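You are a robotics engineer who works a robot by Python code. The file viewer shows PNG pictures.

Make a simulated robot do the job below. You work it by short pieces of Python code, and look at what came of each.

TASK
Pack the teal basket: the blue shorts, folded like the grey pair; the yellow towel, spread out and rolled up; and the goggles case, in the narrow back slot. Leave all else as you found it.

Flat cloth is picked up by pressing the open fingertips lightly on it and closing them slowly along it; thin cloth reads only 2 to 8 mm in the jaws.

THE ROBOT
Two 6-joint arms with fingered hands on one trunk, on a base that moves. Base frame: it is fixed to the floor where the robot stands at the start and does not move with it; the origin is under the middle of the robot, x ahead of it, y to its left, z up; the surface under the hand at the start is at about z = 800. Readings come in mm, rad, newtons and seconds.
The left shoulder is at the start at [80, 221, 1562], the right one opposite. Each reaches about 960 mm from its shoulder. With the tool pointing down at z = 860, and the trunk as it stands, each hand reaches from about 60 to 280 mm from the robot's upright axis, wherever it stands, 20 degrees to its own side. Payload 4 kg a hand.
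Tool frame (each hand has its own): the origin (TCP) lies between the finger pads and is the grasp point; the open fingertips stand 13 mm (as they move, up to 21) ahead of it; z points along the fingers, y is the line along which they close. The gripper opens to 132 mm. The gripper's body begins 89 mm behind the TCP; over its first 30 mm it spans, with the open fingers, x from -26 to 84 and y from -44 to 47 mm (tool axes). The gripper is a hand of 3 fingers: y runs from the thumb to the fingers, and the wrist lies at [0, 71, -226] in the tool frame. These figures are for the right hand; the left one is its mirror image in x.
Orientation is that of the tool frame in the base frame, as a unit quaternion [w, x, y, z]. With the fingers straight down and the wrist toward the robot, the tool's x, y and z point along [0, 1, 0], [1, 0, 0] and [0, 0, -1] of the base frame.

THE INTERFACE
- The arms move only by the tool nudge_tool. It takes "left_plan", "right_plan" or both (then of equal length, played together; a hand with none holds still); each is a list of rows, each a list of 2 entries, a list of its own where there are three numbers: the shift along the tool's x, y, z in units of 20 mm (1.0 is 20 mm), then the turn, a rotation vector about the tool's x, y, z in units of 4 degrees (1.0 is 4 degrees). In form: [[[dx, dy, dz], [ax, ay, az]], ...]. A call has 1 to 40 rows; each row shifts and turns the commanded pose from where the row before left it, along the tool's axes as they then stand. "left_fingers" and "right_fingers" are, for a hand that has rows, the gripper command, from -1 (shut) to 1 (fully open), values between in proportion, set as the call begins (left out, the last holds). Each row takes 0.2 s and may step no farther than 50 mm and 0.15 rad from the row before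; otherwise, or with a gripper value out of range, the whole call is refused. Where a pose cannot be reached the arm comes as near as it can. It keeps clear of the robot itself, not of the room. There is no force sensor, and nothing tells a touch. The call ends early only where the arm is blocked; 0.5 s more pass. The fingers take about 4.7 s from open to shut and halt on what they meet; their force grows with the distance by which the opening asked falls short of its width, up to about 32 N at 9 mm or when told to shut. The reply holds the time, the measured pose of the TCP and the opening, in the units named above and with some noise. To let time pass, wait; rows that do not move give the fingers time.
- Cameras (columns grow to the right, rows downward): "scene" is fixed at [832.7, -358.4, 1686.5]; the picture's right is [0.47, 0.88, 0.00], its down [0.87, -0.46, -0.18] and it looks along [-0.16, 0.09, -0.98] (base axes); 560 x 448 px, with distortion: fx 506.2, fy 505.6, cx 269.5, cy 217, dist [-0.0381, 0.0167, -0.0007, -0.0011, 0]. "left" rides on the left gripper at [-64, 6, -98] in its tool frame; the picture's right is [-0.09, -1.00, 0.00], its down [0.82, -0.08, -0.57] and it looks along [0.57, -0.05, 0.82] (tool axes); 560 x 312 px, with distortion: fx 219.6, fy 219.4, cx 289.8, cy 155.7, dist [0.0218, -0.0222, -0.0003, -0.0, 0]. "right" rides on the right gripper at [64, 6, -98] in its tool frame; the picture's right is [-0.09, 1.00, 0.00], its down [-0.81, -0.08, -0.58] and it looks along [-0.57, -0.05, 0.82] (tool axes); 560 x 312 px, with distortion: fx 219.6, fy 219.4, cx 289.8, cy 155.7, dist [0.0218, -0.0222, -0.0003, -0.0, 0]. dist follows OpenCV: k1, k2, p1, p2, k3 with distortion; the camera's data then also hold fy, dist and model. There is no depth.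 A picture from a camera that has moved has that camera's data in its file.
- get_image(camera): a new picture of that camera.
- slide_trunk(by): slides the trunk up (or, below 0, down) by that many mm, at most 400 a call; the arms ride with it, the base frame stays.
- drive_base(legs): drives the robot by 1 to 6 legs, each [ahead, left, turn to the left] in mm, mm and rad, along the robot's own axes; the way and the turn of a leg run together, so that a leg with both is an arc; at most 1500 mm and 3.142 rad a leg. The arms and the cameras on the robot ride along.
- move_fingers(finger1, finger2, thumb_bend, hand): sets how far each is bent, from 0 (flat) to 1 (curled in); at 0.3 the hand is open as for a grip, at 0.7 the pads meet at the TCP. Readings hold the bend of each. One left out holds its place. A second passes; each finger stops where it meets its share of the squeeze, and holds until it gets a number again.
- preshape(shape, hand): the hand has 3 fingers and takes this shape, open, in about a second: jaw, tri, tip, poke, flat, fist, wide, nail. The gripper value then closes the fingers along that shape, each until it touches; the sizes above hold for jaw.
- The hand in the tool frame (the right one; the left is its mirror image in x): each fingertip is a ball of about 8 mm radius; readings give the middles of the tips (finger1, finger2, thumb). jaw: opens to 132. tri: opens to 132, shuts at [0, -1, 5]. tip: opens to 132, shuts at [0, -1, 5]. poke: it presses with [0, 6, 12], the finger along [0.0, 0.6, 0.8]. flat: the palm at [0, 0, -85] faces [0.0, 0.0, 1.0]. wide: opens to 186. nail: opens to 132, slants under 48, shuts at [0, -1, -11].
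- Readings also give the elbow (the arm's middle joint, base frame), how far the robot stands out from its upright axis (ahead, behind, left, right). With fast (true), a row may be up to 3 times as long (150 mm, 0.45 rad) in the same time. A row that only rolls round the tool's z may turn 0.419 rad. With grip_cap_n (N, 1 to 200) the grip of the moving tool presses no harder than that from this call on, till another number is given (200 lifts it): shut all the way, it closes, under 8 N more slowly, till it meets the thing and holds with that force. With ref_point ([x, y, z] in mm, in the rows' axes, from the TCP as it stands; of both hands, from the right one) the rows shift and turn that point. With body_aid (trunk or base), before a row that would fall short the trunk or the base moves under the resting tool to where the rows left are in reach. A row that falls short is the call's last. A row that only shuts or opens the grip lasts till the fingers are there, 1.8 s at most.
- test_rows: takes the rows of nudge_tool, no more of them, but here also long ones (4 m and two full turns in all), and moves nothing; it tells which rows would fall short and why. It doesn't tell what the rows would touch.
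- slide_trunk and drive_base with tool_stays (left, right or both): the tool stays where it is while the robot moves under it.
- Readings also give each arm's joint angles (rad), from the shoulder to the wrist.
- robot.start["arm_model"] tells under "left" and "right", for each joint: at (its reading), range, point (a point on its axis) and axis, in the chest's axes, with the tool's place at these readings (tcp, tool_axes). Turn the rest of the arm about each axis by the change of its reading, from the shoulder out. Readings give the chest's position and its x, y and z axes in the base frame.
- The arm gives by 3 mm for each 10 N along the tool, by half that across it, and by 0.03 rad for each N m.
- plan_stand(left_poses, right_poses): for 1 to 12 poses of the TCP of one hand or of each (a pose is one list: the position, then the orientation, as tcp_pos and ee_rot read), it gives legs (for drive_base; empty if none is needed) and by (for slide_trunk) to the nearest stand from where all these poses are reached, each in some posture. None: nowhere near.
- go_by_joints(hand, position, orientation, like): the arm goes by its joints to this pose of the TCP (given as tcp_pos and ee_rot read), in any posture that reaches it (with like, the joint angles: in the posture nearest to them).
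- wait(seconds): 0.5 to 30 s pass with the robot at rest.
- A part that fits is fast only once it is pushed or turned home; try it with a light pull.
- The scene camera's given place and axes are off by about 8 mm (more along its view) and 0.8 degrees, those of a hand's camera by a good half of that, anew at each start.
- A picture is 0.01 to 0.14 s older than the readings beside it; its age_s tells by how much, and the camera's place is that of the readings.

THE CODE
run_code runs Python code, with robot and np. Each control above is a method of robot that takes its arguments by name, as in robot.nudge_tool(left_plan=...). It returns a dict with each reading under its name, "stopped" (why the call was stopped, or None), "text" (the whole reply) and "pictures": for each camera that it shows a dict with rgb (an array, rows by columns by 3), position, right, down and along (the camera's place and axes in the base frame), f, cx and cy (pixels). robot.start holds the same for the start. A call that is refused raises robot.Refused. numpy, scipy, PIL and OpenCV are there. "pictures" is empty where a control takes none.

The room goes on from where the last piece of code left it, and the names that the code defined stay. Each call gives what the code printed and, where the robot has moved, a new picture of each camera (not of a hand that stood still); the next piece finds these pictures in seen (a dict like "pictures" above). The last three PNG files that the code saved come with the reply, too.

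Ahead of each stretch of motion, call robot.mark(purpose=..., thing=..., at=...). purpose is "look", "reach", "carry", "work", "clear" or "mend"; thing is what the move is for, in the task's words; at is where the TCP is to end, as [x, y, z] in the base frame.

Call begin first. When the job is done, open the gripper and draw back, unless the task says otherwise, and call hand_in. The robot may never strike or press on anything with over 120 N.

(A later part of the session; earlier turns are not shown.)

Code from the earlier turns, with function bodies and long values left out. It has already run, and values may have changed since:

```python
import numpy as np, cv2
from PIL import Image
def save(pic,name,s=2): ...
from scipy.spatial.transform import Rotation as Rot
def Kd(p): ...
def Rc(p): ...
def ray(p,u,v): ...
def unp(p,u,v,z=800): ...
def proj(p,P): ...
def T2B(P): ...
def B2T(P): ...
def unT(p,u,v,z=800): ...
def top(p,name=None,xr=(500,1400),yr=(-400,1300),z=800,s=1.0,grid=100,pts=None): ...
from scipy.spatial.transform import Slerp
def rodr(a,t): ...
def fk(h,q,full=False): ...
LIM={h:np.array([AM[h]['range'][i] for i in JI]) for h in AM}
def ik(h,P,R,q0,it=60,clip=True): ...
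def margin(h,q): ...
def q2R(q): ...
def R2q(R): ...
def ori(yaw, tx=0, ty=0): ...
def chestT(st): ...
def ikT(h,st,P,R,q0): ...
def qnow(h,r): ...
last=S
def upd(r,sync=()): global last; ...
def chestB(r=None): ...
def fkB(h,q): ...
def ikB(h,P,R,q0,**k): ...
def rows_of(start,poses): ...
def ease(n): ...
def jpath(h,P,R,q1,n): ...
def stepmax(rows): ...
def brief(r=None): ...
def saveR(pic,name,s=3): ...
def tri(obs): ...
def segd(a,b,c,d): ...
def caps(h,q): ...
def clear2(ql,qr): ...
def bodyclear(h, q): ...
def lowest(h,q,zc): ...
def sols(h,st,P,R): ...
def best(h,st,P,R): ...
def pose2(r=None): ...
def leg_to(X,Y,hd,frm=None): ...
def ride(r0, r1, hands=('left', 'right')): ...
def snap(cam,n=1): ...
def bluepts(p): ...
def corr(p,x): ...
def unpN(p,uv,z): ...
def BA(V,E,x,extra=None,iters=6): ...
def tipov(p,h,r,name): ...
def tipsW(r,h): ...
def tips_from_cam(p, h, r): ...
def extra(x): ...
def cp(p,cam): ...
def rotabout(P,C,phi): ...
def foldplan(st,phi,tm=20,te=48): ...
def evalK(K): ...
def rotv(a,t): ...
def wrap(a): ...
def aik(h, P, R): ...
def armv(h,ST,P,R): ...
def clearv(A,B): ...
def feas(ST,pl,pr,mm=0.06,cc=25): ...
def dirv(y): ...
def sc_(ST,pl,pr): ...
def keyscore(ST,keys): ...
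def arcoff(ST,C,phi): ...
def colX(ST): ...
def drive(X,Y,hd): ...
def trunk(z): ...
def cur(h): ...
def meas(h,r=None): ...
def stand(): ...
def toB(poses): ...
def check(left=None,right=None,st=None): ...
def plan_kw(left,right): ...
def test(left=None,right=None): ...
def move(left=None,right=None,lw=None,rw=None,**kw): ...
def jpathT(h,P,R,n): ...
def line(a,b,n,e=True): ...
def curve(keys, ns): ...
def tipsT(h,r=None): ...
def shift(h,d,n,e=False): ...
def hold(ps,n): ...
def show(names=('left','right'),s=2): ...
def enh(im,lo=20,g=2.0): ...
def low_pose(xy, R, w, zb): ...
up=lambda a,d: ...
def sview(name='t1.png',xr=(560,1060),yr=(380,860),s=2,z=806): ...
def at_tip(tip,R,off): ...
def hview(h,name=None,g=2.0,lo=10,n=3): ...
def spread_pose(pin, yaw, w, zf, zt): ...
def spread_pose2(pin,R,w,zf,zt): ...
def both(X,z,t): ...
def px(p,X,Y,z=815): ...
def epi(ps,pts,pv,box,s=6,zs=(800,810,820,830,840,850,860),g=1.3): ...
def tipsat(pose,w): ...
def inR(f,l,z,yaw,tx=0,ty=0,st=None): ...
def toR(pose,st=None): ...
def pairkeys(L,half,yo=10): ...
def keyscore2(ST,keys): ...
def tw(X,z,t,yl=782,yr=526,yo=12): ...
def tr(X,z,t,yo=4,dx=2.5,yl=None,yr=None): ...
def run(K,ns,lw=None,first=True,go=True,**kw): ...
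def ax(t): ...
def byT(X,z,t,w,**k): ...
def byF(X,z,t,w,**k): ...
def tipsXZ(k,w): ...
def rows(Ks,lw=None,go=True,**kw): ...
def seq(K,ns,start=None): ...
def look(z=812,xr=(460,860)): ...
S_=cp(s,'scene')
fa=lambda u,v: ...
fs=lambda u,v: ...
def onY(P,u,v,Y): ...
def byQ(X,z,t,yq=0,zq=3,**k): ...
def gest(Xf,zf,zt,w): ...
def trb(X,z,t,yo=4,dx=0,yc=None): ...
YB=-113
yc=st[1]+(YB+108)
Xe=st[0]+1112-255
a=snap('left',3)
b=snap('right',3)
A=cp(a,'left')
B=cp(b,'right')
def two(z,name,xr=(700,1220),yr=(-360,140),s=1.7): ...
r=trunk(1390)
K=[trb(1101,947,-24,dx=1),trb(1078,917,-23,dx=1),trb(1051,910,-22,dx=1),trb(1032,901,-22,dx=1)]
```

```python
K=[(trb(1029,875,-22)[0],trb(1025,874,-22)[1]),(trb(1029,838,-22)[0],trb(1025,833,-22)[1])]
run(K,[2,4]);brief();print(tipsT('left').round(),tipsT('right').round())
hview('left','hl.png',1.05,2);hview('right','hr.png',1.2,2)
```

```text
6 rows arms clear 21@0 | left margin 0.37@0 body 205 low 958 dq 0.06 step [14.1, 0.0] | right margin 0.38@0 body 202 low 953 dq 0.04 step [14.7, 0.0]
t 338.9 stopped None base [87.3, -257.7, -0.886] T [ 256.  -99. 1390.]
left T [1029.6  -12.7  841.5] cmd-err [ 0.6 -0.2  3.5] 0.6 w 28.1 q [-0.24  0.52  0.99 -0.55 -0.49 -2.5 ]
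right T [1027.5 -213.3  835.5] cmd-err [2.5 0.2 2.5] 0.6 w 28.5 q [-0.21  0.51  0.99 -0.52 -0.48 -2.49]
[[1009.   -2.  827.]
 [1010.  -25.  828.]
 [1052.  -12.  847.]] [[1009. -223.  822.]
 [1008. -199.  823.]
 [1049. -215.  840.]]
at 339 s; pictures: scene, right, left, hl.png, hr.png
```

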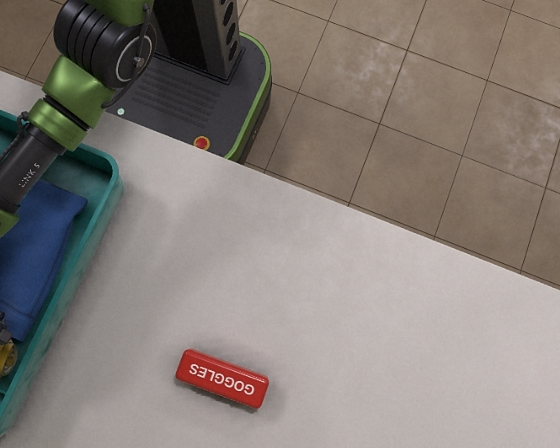

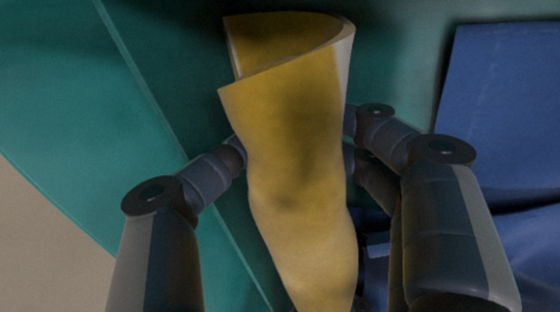

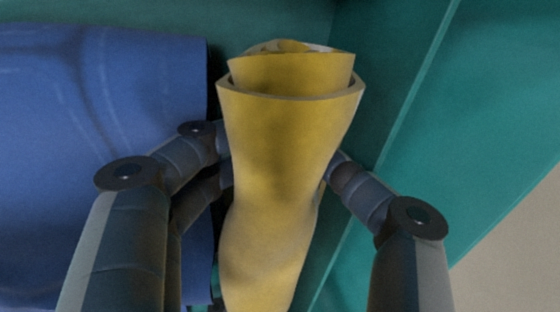

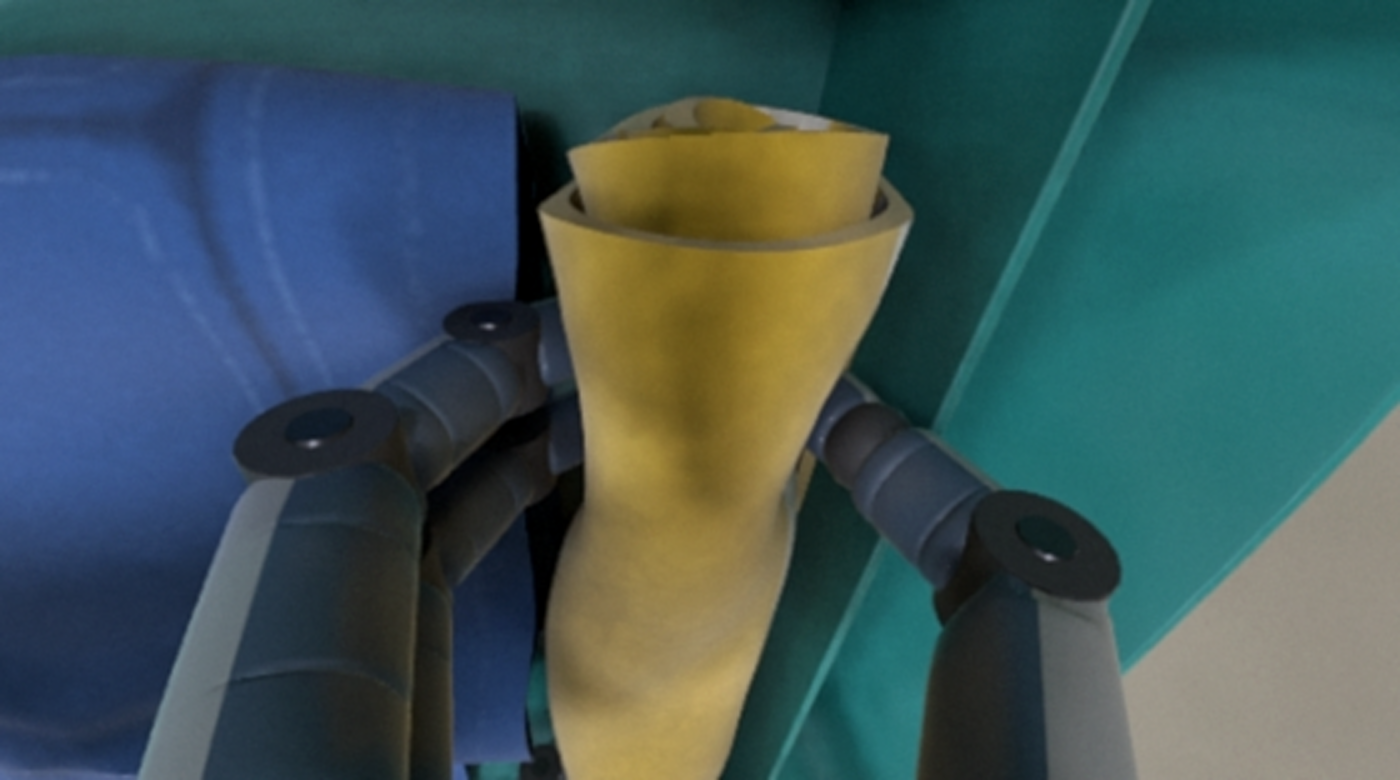

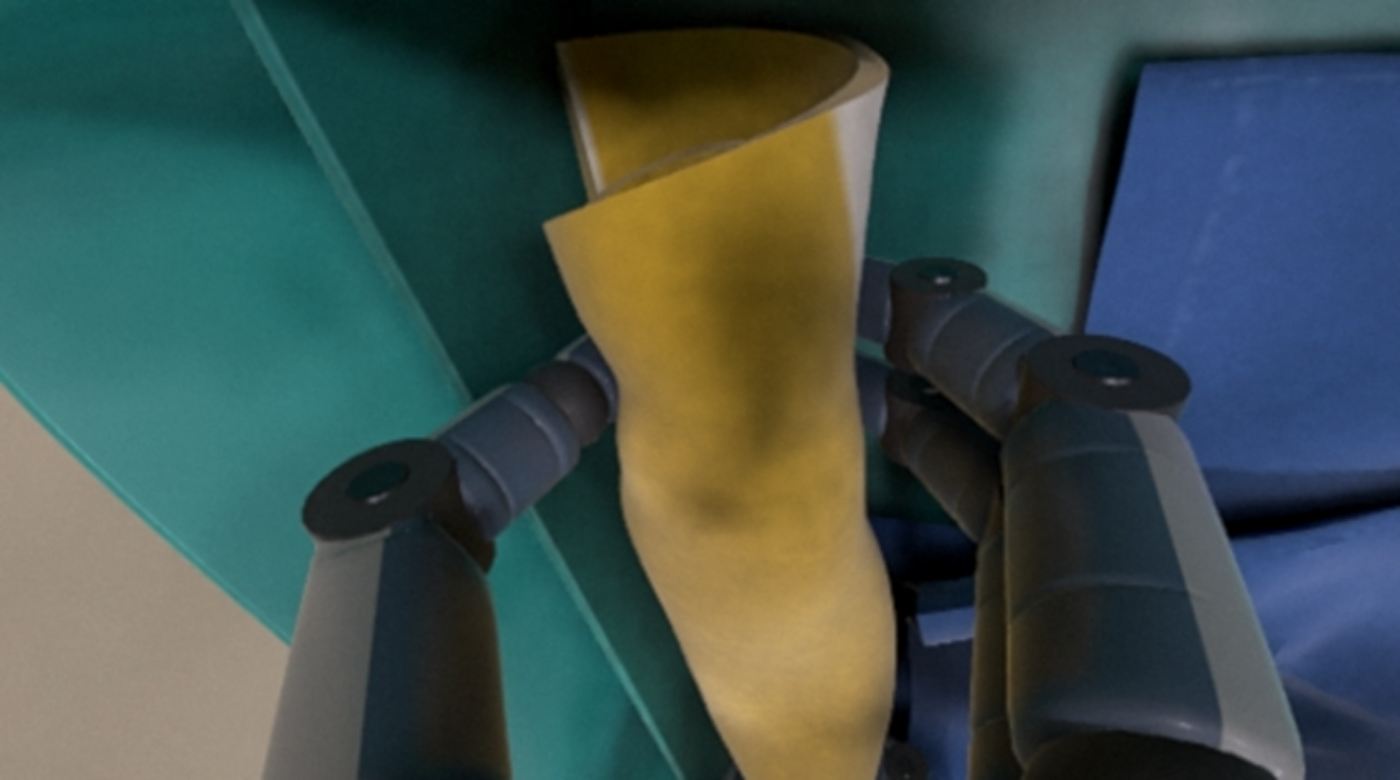

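```python
robot.mark(purpose='clear',thing='yellow towel',at=list(T2B(np.array([1005,YB,930.]))))
YL,YR=YB+100.5,YB-100.5
pl=[];pr=[]
for w in (36,41,46.5,52,57.5,63,68.5,74,78):
    d=17+w;t=-21
    zl=max(826,min(829.5,824+(w-30)*0.5));zr=max(820,min(824,819.5+(w-30)*0.2))
    pl.append(byT(1051,zl+d*np.sin(np.radians(-t)),t,w,dx=0)[0]);pr.append(byT(1047,zr+d*np.sin(np.radians(-t)),t,w,dx=0)[1])
for dz,dx_ in ((10,0),(28,2),(50,3),(72,0),(85,-5)):
    pl.append((pl[8][0]+[dx_,0,dz],pl[8][1]));pr.append((pr[8][0]+[dx_,0,dz+4*dz/85],pr[8][1]))
for p,w in zip(pl,(36,41,46.5,52,57.5,63,68.5,74,78,78,78,78,78,78)): print(tipsat(p,w)[[0,2]][:,[0,2]].round().tolist())
check(pl,pr); t=robot.test_rows(**plan_kw(pl,pr))['text'];print(t[:30])
if t.startswith('every'): move(pl,pr,lw=78,rw=78,grip_cap_n=200)
brief()
hview('left','hl.png',1.05,2);hview('right','hr.png',1.2,2)
```

```text
[[1002.0, 826.0], [1051.0, 846.0]]
[[998.0, 829.0], [1051.0, 850.0]]
[[993.0, 829.0], [1051.0, 852.0]]
[[987.0, 829.0], [1051.0, 854.0]]
[[982.0, 829.0], [1051.0, 856.0]]
[[977.0, 829.0], [1051.0, 858.0]]
[[972.0, 829.0], [1051.0, 860.0]]
[[967.0, 829.0], [1051.0, 862.0]]
[[963.0, 829.0], [1051.0, 864.0]]
[[963.0, 839.0], [1051.0, 874.0]]
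[[965.0, 857.0], [1053.0, 892.0]]
[[966.0, 879.0], [1054.0, 914.0]]
[[963.0, 901.0], [1051.0, 936.0]]
[[958.0, 914.0], [1046.0, 949.0]]
14 rows arms clear 19@13 | left margin 0.27@13 body 185 low 963 dq 0.07 step [22.2, 0.017] | right margin 0.28@13 body 182 low 956 dq 0.07 step [23.2, 0.017]
every row is in reach
left fin
t 342.2 stopped None base [87.3, -257.7, -0.886] T [ 256.  -99. 1390.]
left T [1000.6  -12.4  937.8] cmd-err [0.8 0.1 2.9] 0.7 w 77.7 q [-0.25  0.44  1.41 -0.35 -0.82 -2.74]
right T [ 998.3 -214.3  935.2] cmd-err [ 2.5 -0.8  1.8] 0.6 w 79.0 q [-0.22  0.43  1.42 -0.33 -0.82 -2.73]
at 342 s; pictures: scene, right, left, hl.png, hr.png
```

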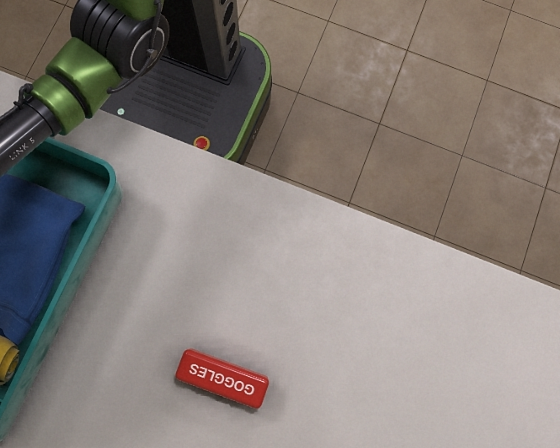

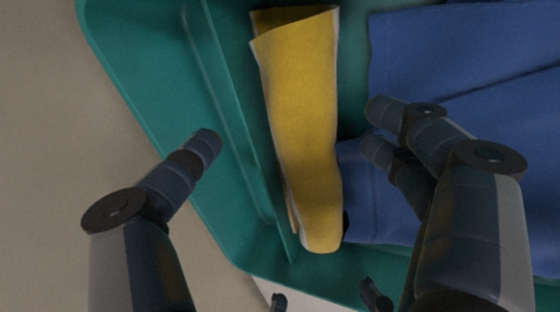

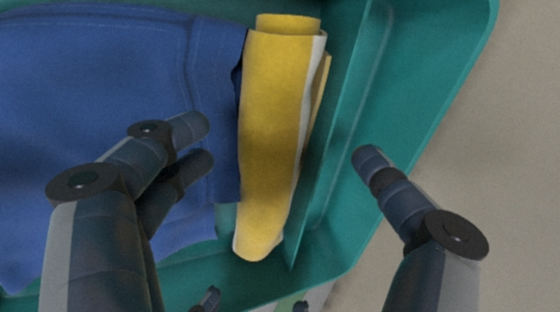

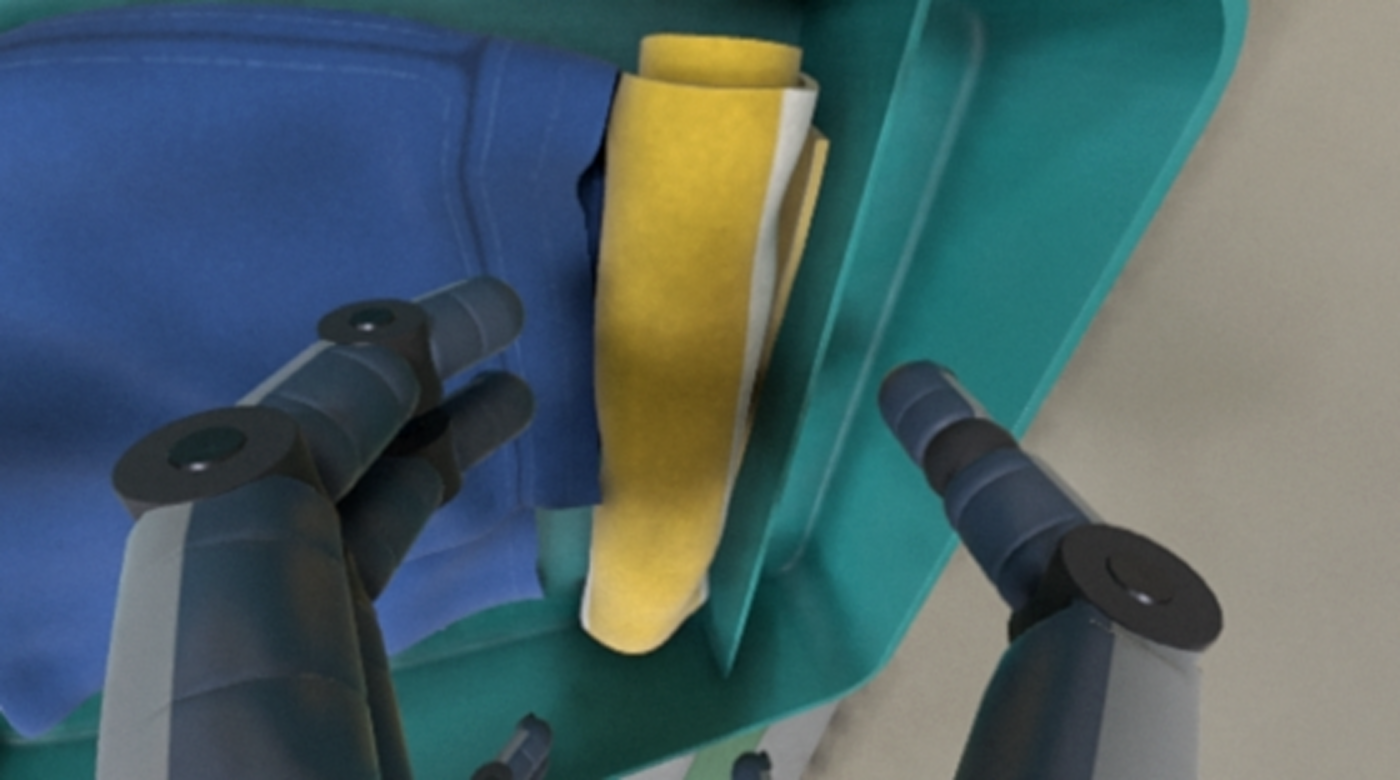

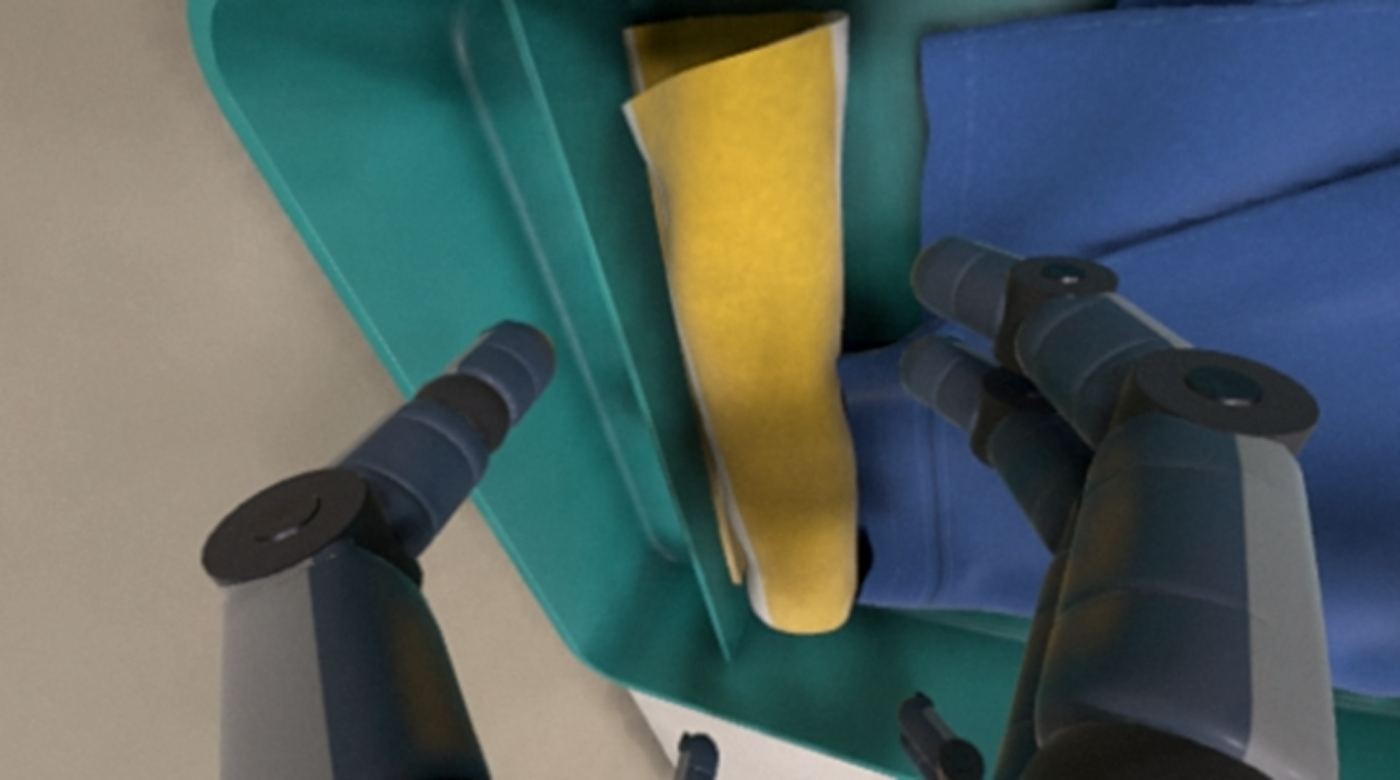

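```python
p2=snap('scene',4)
ims=[enh(top(cp(q,'scene'),None,xr=(600,1200),yr=(-200,160),s=1.8,z=892,grid=50),10,1.6) for q in (p,p2)]
Image.fromarray(np.hstack(ims)).save('cmp.png')
a=snap('left',3);b=snap('right',3);A=cp(a,'left');B=cp(b,'right');PIC2=(A,B)
two(804,'f.png');two(870,'d.png')
```

```text
Traceback (most recent call last):
  File "code135", line 3, in <module>
    ims=[enh(top(cp(q,'scene'),None,xr=(600,1200),yr=(-200,160),s=1.8,z=892,grid=50),10,1.6) for q in (p,p2)]
                 ~~^^^^^^^^^^^
  File "code13", line 19, in cp
    def cp(p,cam): return corr(p,CAL[cam])
                          ~~~~^^^^^^^^^^^^
  File "code12", line 24, in corr
    q=dict(p); R=Rc(p).T; q['position']=np.array(p['position'],float)+R@x[:3]
ValueError: dictionary update sequence element #0 has length 3; 2 is required
at 342 s; pictures: none, as the robot has not moved
```

```python
S2=cp(p2,'scene')
ims=[enh(top(q,None,xr=(600,1200),yr=(-200,160),s=1.8,z=892,grid=50),10,1.6) for q in (S_,S2)]
Image.fromarray(np.hstack(ims)).save('cmp.png')
a=snap('left',3);b=snap('right',3);A=cp(a,'left');B=cp(b,'right');PIC2=(A,B)
two(804,'f.png');two(870,'d.png')
```

```text
at 342 s; pictures: cmp.png, f.png, d.png
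```

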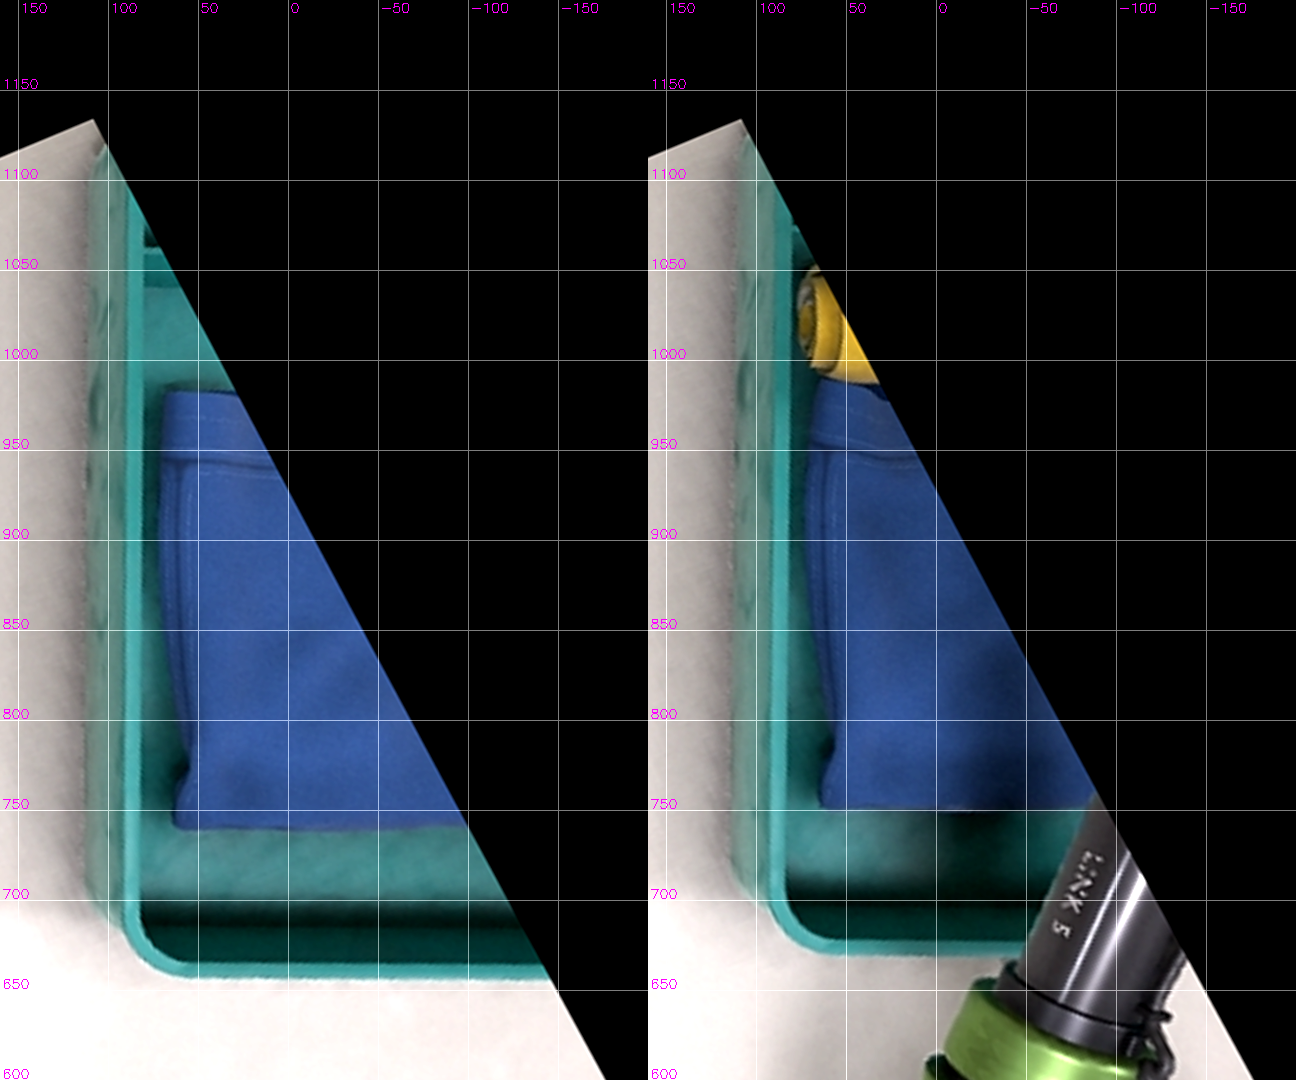

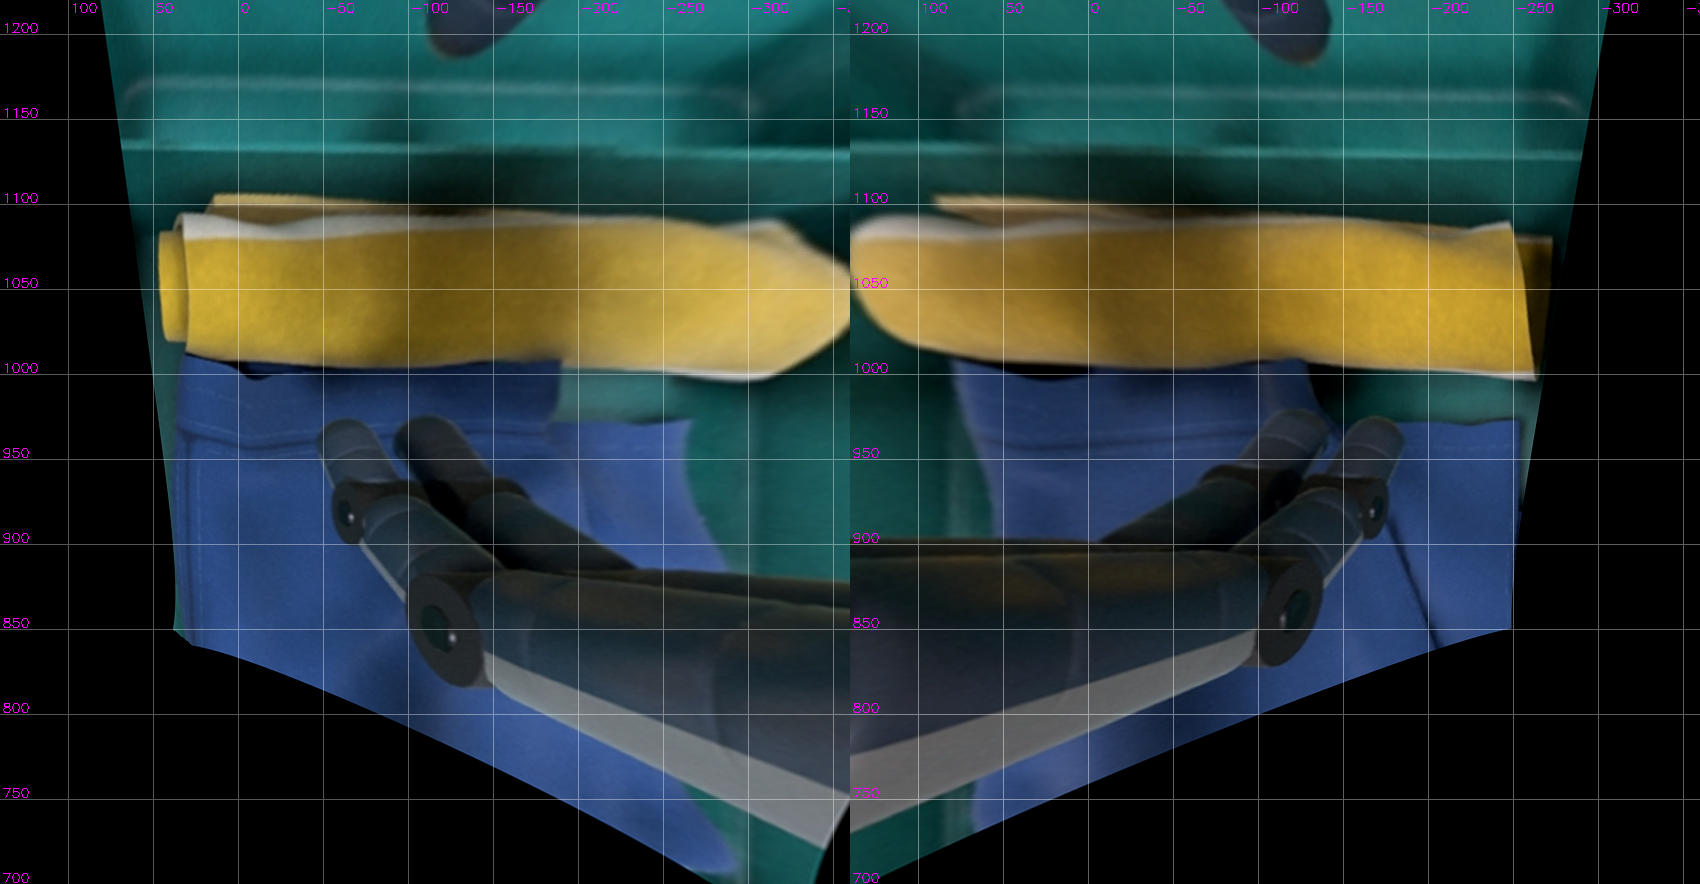

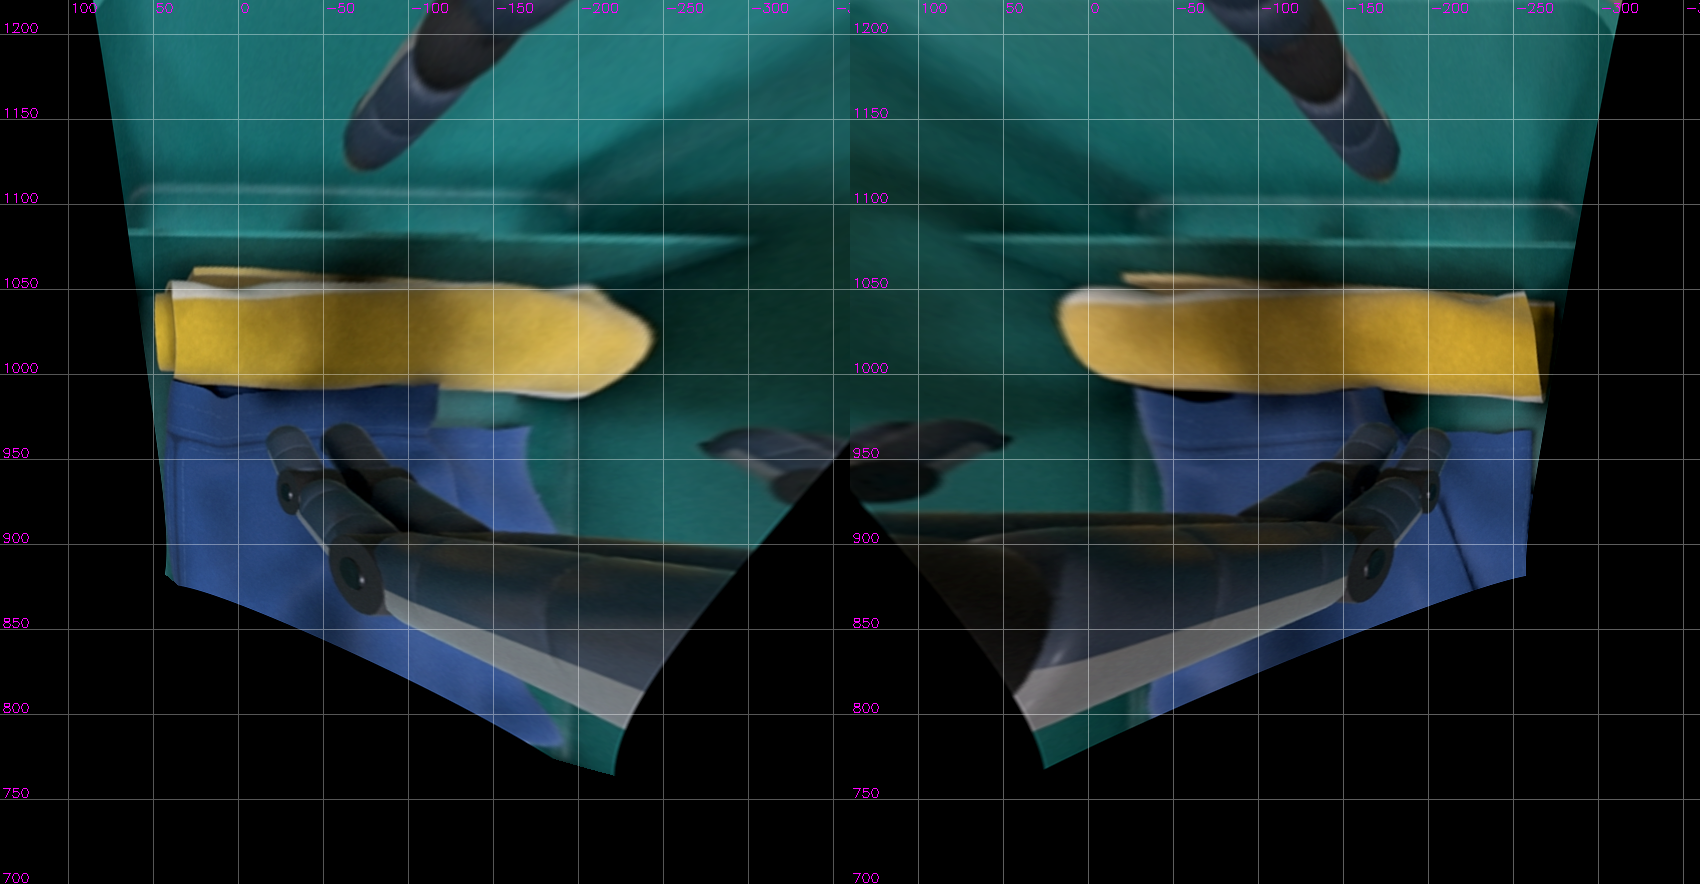

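```python
Image.fromarray(np.hstack([enh(top(S2,None,xr=(860,990),yr=(270,480),s=4,z=z,grid=10),10,1.3) for z in (803,846)])).save('g.png')
g=np.array(np.meshgrid(np.arange(250,501,25),np.arange(-100,401,25),np.arange(-50,31,10),np.arange(1300,1541,40),indexing='ij')).reshape(4,-1).T.astype(float)
def baseok(ST):
    a=np.radians(ST[:,2]);d=np.array([600,-290.])-ST[:,:2]
    f=d[:,0]*np.cos(a)+d[:,1]*np.sin(a);l=-d[:,0]*np.sin(a)+d[:,1]*np.cos(a)
    return np.hypot(np.maximum(np.abs(f)-250,0),np.maximum(np.abs(l)-255,0))
g=g[(colX(g)<=520)&(baseok(g)>70)]
print(len(g))
for h in ('left','right'):
  for psi in (90,-90):
    for t in (0,-8,-15):
        keys=[((922,375,832),psi+2),((922,375,930),psi+2),((1030,150,990),psi),((1126,-70,950),psi-1),((1126,-70,836),psi-1)]
        sc=np.full(len(g),1e9)
        for P,y in keys:
            o=armv(h,g,np.array(P,float),ori(y,0,t)); sc=np.minimum(sc,np.minimum(np.minimum(o['m']*300,o['bc']+10),o['low']-880))
        dist=np.hypot(g[:,0]-254,g[:,1]+98)+np.abs(g[:,2])*3+np.abs(g[:,3]-1390)*0.5
        ok=sc>45
        if ok.any():
            i=np.where(ok)[0][np.argmin(dist[ok])]; print(h,psi,t,'n',ok.sum(),'best',sc.max().round(),g[sc.argmax()],'near',g[i],sc[i].round())
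        else: print(h,psi,t,'max',sc.max().round(),g[sc.argmax()])
print(last['text'][-700:])
```

```text
9569
left 90 0 max -13.0 [ 375.  -50.  -50. 1540.]
left 90 -8 max 17.0 [ 400.  200.  -50. 1500.]
left 90 -15 max 37.0 [ 400.  150.  -30. 1460.]
left -90 0 n 1 best 49.0 [ 350.  -75.  -50. 1460.] near [ 350.  -75.  -50. 1460.] 49.0
left -90 -8 n 36 best 76.0 [ 325.  -75.  -50. 1460.] near [ 300. -100.  -40. 1380.] 50.0
left -90 -15 n 119 best 89.0 [ 250. -100.  -50. 1380.] near [ 275. -100.  -30. 1340.] 49.0
right 90 0 max -11.0 [ 425.  175.   30. 1540.]
right 90 -8 max 7.0 [ 425.  225.   20. 1540.]
right 90 -15 max 30.0 [ 450.  375.   20. 1540.]
right -90 0 n 195 best 92.0 [ 450.   75.   20. 1500.] near [ 350.  -25.   30. 1380.] 54.0
right -90 -8 n 607 best 114.0 [ 400.   50.   30. 1500.] near [ 325.  -25.   30. 1380.] 64.0
right -90 -15 n 1018 best 109.0 [ 275.    0.   30. 1340.] near [ 300.  -25.   30. 1380.] 59.0
 935.2]
right_ee_rot: [0.075, -0.292, 0.939, -0.168]
right_gripper_width: 79.0
right_shape: jaw
right_bend: [0.46, 0.47, 0.46]
right_fingertips: [[12.1, 47.2, 4.9], [-12.3, 46.2, 5.4], [0.0, -48.2, 3.5]]
right_joint angles: [-0.218, 0.428, 0.0, 1.421, -0.326, -0.824, -2.733]
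right_elbow: [116.0, -576.0, 1065.0]
left joints allow a turn about the tool's z of: [0.175, -5.934]
right joints allow a turn about the tool's z of: [5.934, -0.175]
trunk travel left (down, up): [-643.0, 197.0]
robot x, y, heading: [87.3, -257.7, -0.886]
stands out: [800.0, 290.0, 310.0, 310.0]
chest position: [88.2, -259.7, 1390.1]
chest axes: [[0.636, -0.7717, -0.0031], [0.7717, 0.636, 0.0001], [0.0019, -0.0024, 1.0]]
at 342 s; pictures: g.png
```

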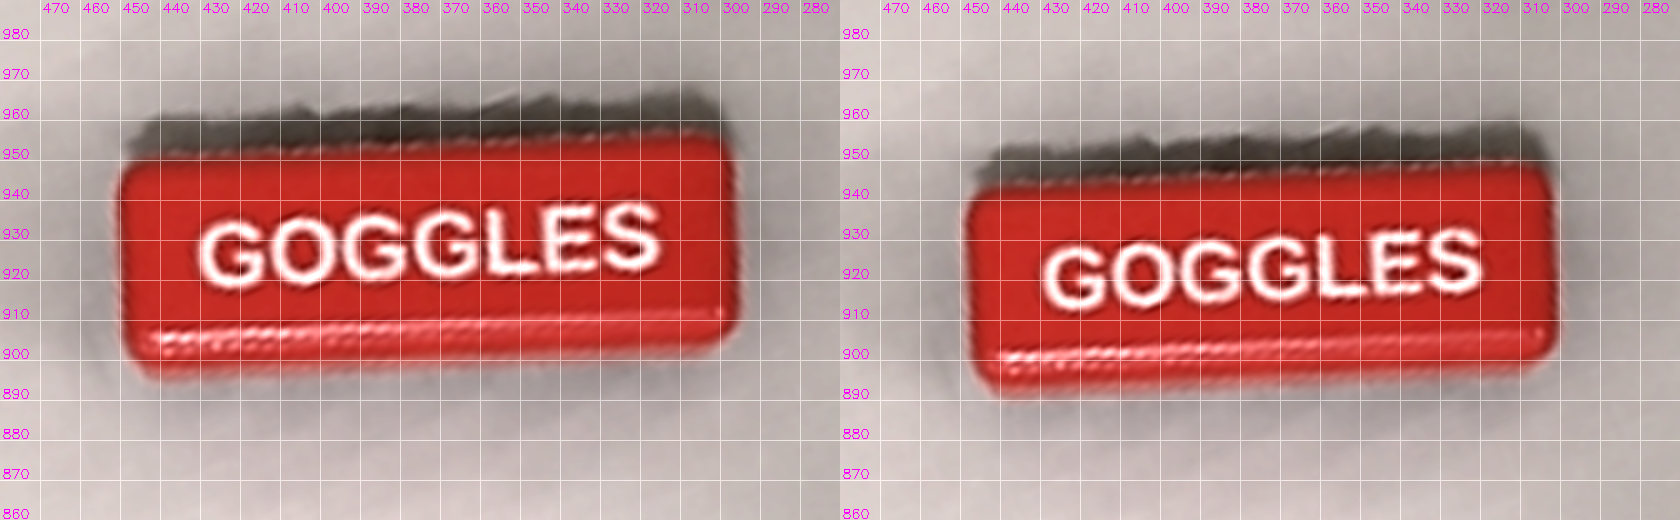

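```python
TT=-10
def oc(yaw,t=TT): return ori(yaw,0,t)
PICK=np.array([922.5,375,832.]);PLACE=np.array([1125,-70,836.])
g2=g[(g[:,2]>=10)&(g[:,2]<=30)]
keys=[(PICK,-87.4),(PICK+[0,0,110],-87.4),(np.array([1030,150,975.]),-89),(PLACE+[0,0,115],-91),(PLACE,-91)]
sc=np.full(len(g2),1e9)
for P,y in keys:
    o=armv('right',g2,P,oc(y)); sc=np.minimum(sc,np.minimum(np.minimum(o['m']*300,o['bc']+10),o['low']-880))
for thr in (60,80,100):
    ok=sc>thr; dist=np.hypot(g2[:,0]-254,g2[:,1]+98)+np.abs(g2[:,2])*3+np.abs(g2[:,3]-1390)*2
    if ok.any(): i=np.where(ok)[0][np.argmin(dist[ok])]; print(thr,g2[i],sc[i].round(),baseok(g2[i:i+1]))
ST=np.array([[350,25,30,1390.]])
for P,y in keys:
    o=armv('right',ST,P,oc(y)); print(P,o['m'].round(2),o['bc'].round(),o['low'].round(),o['q'].round(2))
print(colX(ST),baseok(ST))
for f,l,z,t in ((430,330,1030,-30),(400,300,1000,-40),(450,300,1000,-35),(480,330,1000,-30)):
    P,R=inR(f,l,z,184,0,t,st=ST[0]); o=armv('left',ST,P,R); print(P.round(),o['m'].round(2),o['bc'].round(),o['low'].round(),o['q'].round(2),[clearv(o,armv('right',ST,Pk,oc(y))).round()[0] for Pk,y in keys])
```

```text
60 [ 325.  -25.   30. 1380.] 74.0 [111.996732]
80 [ 300.    0.   30. 1380.] 82.0 [146.1473671]
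100 [ 350.   25.   20. 1380.] 102.0 [126.50821138]
[922.5 375.  832. ] [0.58] [193.] [993.] [[-0.35  0.5   1.1   0.4  -1.01  2.23]]
[922.5 375.  942. ] [0.65] [201.] [1025.] [[-0.35  0.53  1.38  0.35 -1.29  2.35]]
[1030.  150.  975.] [0.39] [206.] [1002.] [[ 0.11  0.42  1.66  0.57 -1.61  2.07]]
[1125.  -70.  951.] [0.28] [263.] [1024.] [[ 0.55  0.53  1.4   0.71 -1.72  1.69]]
[1125.  -70.  836.] [0.53] [253.] [996.] [[ 0.55  0.49  1.12  0.71 -1.48  1.48]]
[435.98076211] [142.79800219]
[ 557.  526. 1030.] [0.02] [-2.] [964.] [[ 0.53 -0.37  2.54  0.52 -1.06  2.73]] [np.float64(275.0), np.float64(282.0), np.float64(313.0), np.float64(314.0), np.float64(314.0)]
[ 546.  485. 1000.] [0.06] [-54.] [1007.] [[ 0.54 -0.66  2.51  0.86 -0.67  2.36]] [np.float64(268.0), np.float64(275.0), np.float64(299.0), np.float64(301.0), np.float64(301.0)]
[ 590.  510. 1000.] [0.11] [-0.] [974.] [[ 0.38 -0.46  2.45  0.47 -0.77  2.74]] [np.float64(244.0), np.float64(259.0), np.float64(314.0), np.float64(314.0), np.float64(314.0)]
[ 601.  551. 1000.] [0.19] [21.] [957.] [[ 0.43 -0.28  2.38  0.44 -0.96  2.78]] [np.float64(260.0), np.float64(268.0), np.float64(317.0), np.float64(318.0), np.float64(318.0)]
at 342 s; pictures: none, as the robot has not moved
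```

```python
print(LIM['left'].round(2).tolist(),LIM['right'].round(2).tolist())
G=np.array(np.meshgrid(np.arange(225,501,25),np.arange(-125,451,25),np.arange(-40,41,10),[1340,1390,1440,1490,1540],indexing='ij')).reshape(4,-1).T.astype(float)
G=G[(colX(G)<=520)&(baseok(G)>60)]
def sco(h,G,keys,t):
    sc=np.full(len(G),1e9)
    for P,y in keys:
        o=armv(h,G,np.array(P,float),ori(y,0,t)); sc=np.minimum(sc,np.minimum(np.minimum(o['m']*300,o['bc']+10),o['low']-880))
    return sc
for h in ('left','right'):
  for t in (-5,-10,-15,-18):
    s1=sco(h,G,[(PICK,92.6),(PICK+[0,0,125],92.6)],t)
    for ys in (-50,-110):
        s2=sco(h,G,[((1125,ys,836),89),((1125,ys,955),89)],t)
        b=np.minimum(s1,s2)
        d0=np.hypot(G[:,0]-254,G[:,1]+98)+np.abs(G[:,2])*3+np.abs(G[:,3]-1390)
        out=''
        for nm,s in (('pick',s1),('place',s2),('both',b)):
            ok=s>50
            out+=' | %s max %d'%(nm,s.max())+(' near %s %d'%(G[np.where(ok)[0][np.argmin(d0[ok])]].astype(int).tolist(),s[np.where(ok)[0][np.argmin(d0[ok])]]) if ok.any() else ' at %s'%G[s.argmax()].astype(int).tolist())
        print(h,t,ys,out)
```

```text
[[-1.87, 1.87], [-1.15, 2.16], [0.03, 2.57], [-2.86, 2.86], [-2.01, 2.01], [-3.0, 3.0]] [[-1.87, 1.87], [-1.15, 2.16], [0.03, 2.57], [-2.86, 2.86], [-2.01, 2.01], [-3.0, 3.0]]
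left -5 -50  | pick max 114 near [225, 75, 0, 1390] 52 | place max 118 near [325, -100, -30, 1390] 91 | both max -2 at [425, 200, -30, 1440]
left -5 -110  | pick max 114 near [225, 75, 0, 1390] 52 | place max 118 near [325, -100, -30, 1390] 82 | both max -28 at [400, 0, -40, 1540]
left -10 -50  | pick max 111 near [225, 25, 0, 1390] 54 | place max 116 near [325, -100, -20, 1390] 63 | both max 19 at [450, 175, -20, 1440]
left -10 -110  | pick max 111 near [225, 25, 0, 1390] 54 | place max 116 near [325, -125, -20, 1390] 50 | both max -4 at [400, 200, -40, 1440]
left -15 -50  | pick max 107 near [225, -25, 0, 1390] 59 | place max 112 near [275, -100, -30, 1390] 58 | both max 30 at [425, 100, -20, 1490]
left -15 -110  | pick max 107 near [225, -25, 0, 1390] 59 | place max 112 near [275, -125, -30, 1390] 50 | both max 16 at [450, 150, -20, 1440]
left -18 -50  | pick max 103 near [225, -50, 0, 1390] 55 | place max 108 near [300, -100, -20, 1390] 67 | both max 41 at [400, 125, -40, 1540]
left -18 -110  | pick max 103 near [225, -50, 0, 1390] 55 | place max 108 near [275, -100, -30, 1390] 68 | both max 24 at [425, 125, -30, 1490]
right -5 -50  | pick max 95 near [275, 450, 10, 1490] 55 | place max 118 near [300, 25, 40, 1390] 54 | both max -7 at [400, 400, 40, 1490]
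right -5 -110  | pick max 95 near [275, 450, 10, 1490] 55 | place max 118 near [300, -50, 40, 1390] 52 | both max -24 at [450, 200, 20, 1540]
right -10 -50  | pick max 110 near [225, 450, 0, 1390] 53 | place max 116 near [300, -50, 40, 1390] 51 | both max 17 at [425, 450, 30, 1490]
right -10 -110  | pick max 110 near [225, 450, 0, 1390] 53 | place max 116 near [325, -75, 30, 1390] 50 | both max -7 at [400, 375, 40, 1490]
right -15 -50  | pick max 107 near [225, 425, 0, 1390] 60 | place max 112 near [325, -75, 30, 1390] 52 | both max 40 at [400, 425, 40, 1490]
right -15 -110  | pick max 107 near [225, 425, 0, 1390] 60 | place max 112 near [275, -75, 40, 1390] 67 | both max 15 at [425, 425, 30, 1490]
right -18 -50  | pick max 103 near [225, 400, 0, 1390] 64 | place max 108 near [325, -75, 30, 1390] 59 | both max 44 at [425, 450, 30, 1490]
right -18 -110  | pick max 103 near [225, 400, 0, 1390] 64 | place max 108 near [275, -100, 40, 1390] 74 | both max 34 at [400, 450, 40, 1440]
at 342 s; pictures: none, as the robot has not moved
```

```python
st=stand()[None]
for t in (-10,-13,-15,-18):
    for P in (PICK,PICK+[0,0,60],PICK+[0,0,130]):
        o=armv('left',st,P,ori(92.6,0,t)); print(t,P,o['m'].round(2),o['bc'].round(),o['low'].round(),o['q'].round(2))
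for S in ((350,-25,-25,1390),(350,-50,-30,1390),(375,0,-20,1390),(400,25,-15,1390),(400,50,-20,1390),(430,50,-10,1390)):
    S=np.array([S],float);print(S[0],colX(S).round(),baseok(S).round())
    for P in ((1125,-80,836),(1125,-80,955)):
        o=armv('left',S,np.array(P,float),ori(89,0,-15)); print('   ',P,o['m'].round(2),o['bc'].round(),o['low'].round(),o['q'].round(2))
```

```text
-10 [922.5 375.  832. ] [-0.07] [354.] [992.] [[ 0.55  0.87  0.44  0.69 -1.56  0.92]]
-10 [922.5 375.  892. ] [0.24] [333.] [1052.] [[ 0.55  0.77  0.8   0.7  -1.77  1.09]]
-10 [922.5 375.  962. ] [0.09] [333.] [1087.] [[ 0.55  0.77  1.    0.74 -1.92  1.23]]
-13 [922.5 375.  832. ] [0.07] [337.] [989.] [[ 0.56  0.79  0.58  0.71 -1.59  0.92]]
-13 [922.5 375.  892. ] [0.25] [323.] [1049.] [[ 0.56  0.73  0.87  0.73 -1.76  1.07]]
-13 [922.5 375.  962. ] [0.1] [324.] [1077.] [[ 0.56  0.74  1.06  0.76 -1.91  1.21]]
-15 [922.5 375.  832. ] [0.14] [329.] [987.] [[ 0.56  0.75  0.65  0.73 -1.59  0.91]]
-15 [922.5 375.  892. ] [0.25] [316.] [1047.] [[ 0.56  0.7   0.91  0.74 -1.75  1.06]]
-15 [922.5 375.  962. ] [0.11] [319.] [1070.] [[ 0.56  0.71  1.1   0.78 -1.89  1.2 ]]
-18 [922.5 375.  832. ] [0.21] [317.] [984.] [[ 0.57  0.7   0.73  0.75 -1.59  0.89]]
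-18 [922.5 375.  892. ] [0.27] [307.] [1044.] [[ 0.57  0.67  0.97  0.77 -1.74  1.04]]
-18 [922.5 375.  962. ] [0.13] [310.] [1061.] [[ 0.57  0.68  1.15  0.8  -1.88  1.18]]
[ 350.  -25.  -25. 1390.] [428.] [89.]
    (1125, -80, 836) [0.51] [251.] [992.] [[ 0.17  0.55  1.02  0.65 -1.21  1.61]]
    (1125, -80, 955) [0.52] [258.] [1034.] [[ 0.17  0.57  1.33  0.61 -1.48  1.81]]
[ 350.  -50.  -30. 1390.] [436.] [87.]
    (1125, -80, 836) [0.64] [238.] [992.] [[ 0.32  0.47  1.15  0.66 -1.29  1.58]]
    (1125, -80, 955) [0.45] [249.] [1020.] [[ 0.32  0.51  1.44  0.63 -1.55  1.78]]
[ 375.    0.  -20. 1390.] [444.] [61.]
    (1125, -80, 836) [0.49] [242.] [992.] [[ 0.01  0.56  1.01  0.63 -1.17  1.66]]
    (1125, -80, 955) [0.56] [248.] [1036.] [[ 0.01  0.58  1.32  0.58 -1.44  1.86]]
[ 400.   25.  -15. 1390.] [460.] [25.]
    (1125, -80, 836) [0.46] [235.] [992.] [[-0.14  0.58  0.97  0.61 -1.12  1.71]]
    (1125, -80, 955) [0.61] [239.] [1040.] [[-0.14  0.6   1.29  0.55 -1.4   1.91]]
[ 400.   50.  -20. 1390.] [469.] [54.]
    (1125, -80, 836) [0.52] [229.] [992.] [[-0.09  0.54  1.03  0.59 -1.12  1.76]]
    (1125, -80, 955) [0.61] [236.] [1033.] [[-0.09  0.57  1.34  0.54 -1.4   1.94]]
[ 430.   50.  -10. 1390.] [480.] [50.]
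    (1125, -80, 836) [0.43] [224.] [992.] [[-0.3   0.6   0.95  0.59 -1.07  1.77]]
    (1125, -80, 955) [0.65] [228.] [1043.] [[-0.3   0.61  1.27  0.52 -1.36  1.96]]
at 342 s; pictures: none, as the robot has not moved
```

```python
TT=-16
robot.mark(purpose='reach',thing='goggles case',at=list(T2B(PICK)))
n=14
L0=cur('left');Lp=(PICK+[-6,0,85],ori(92.6,0,TT))
sl=Slerp([0,1],Rot.from_matrix([L0[1],Lp[1]]))
pl=[]
for i in range(1,n+1):
    u=i/n; s=0.5*u+0.5*(u*u*(3-2*u))
    pl.append((L0[0]+(Lp[0]-L0[0])*s+np.array([0,0,45*np.sin(np.pi*s)]),sl(min(1,u*1.08)).as_matrix()))
R0_=cur('right');Rp=inR(530,-160,1000,176,0,-32)
pr=curve([R0_,(R0_[0]+[-35,-5,45],ori(174.5,0,-23)),Rp],[4,10])
o=check(pl,pr);print(o['left']['q'].round(2)[[0,4,8,13]],o['right']['q'].round(2)[-1],Rp[0].round())
t=robot.test_rows(**plan_kw(pl,pr))['text'];print(t[:200])
```

```text
14 rows arms clear 44@0 | left margin -0.07@1 body 183 low 995 dq 6.04 step [35.4, 0.121] | right margin 0.21@10 body 52 low 951 dq 0.08 step [24.7, 0.016]
[[-0.2   0.42  1.44 -0.18 -0.82 -2.97]
 [ 0.07  0.39  1.59  0.47 -1.09  2.43]
 [ 0.37  0.48  1.46  0.81 -1.52  1.77]
 [ 0.57  0.67  1.04  0.76 -1.82  1.11]] [-0.23 -0.2   2.29 -0.35 -0.88 -2.79] [ 782. -264. 1000.]
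left hand would fall short: row 2, 3, 4, 5, 6, 7, 8, 9, 10, 11, 12, 13 (row 2: joint 6 at its end (1 is at the shoulder); short by 19.0 mm and 0.105 rad; another posture of the arm reaches the last po
at 342 s; pictures: scene
```

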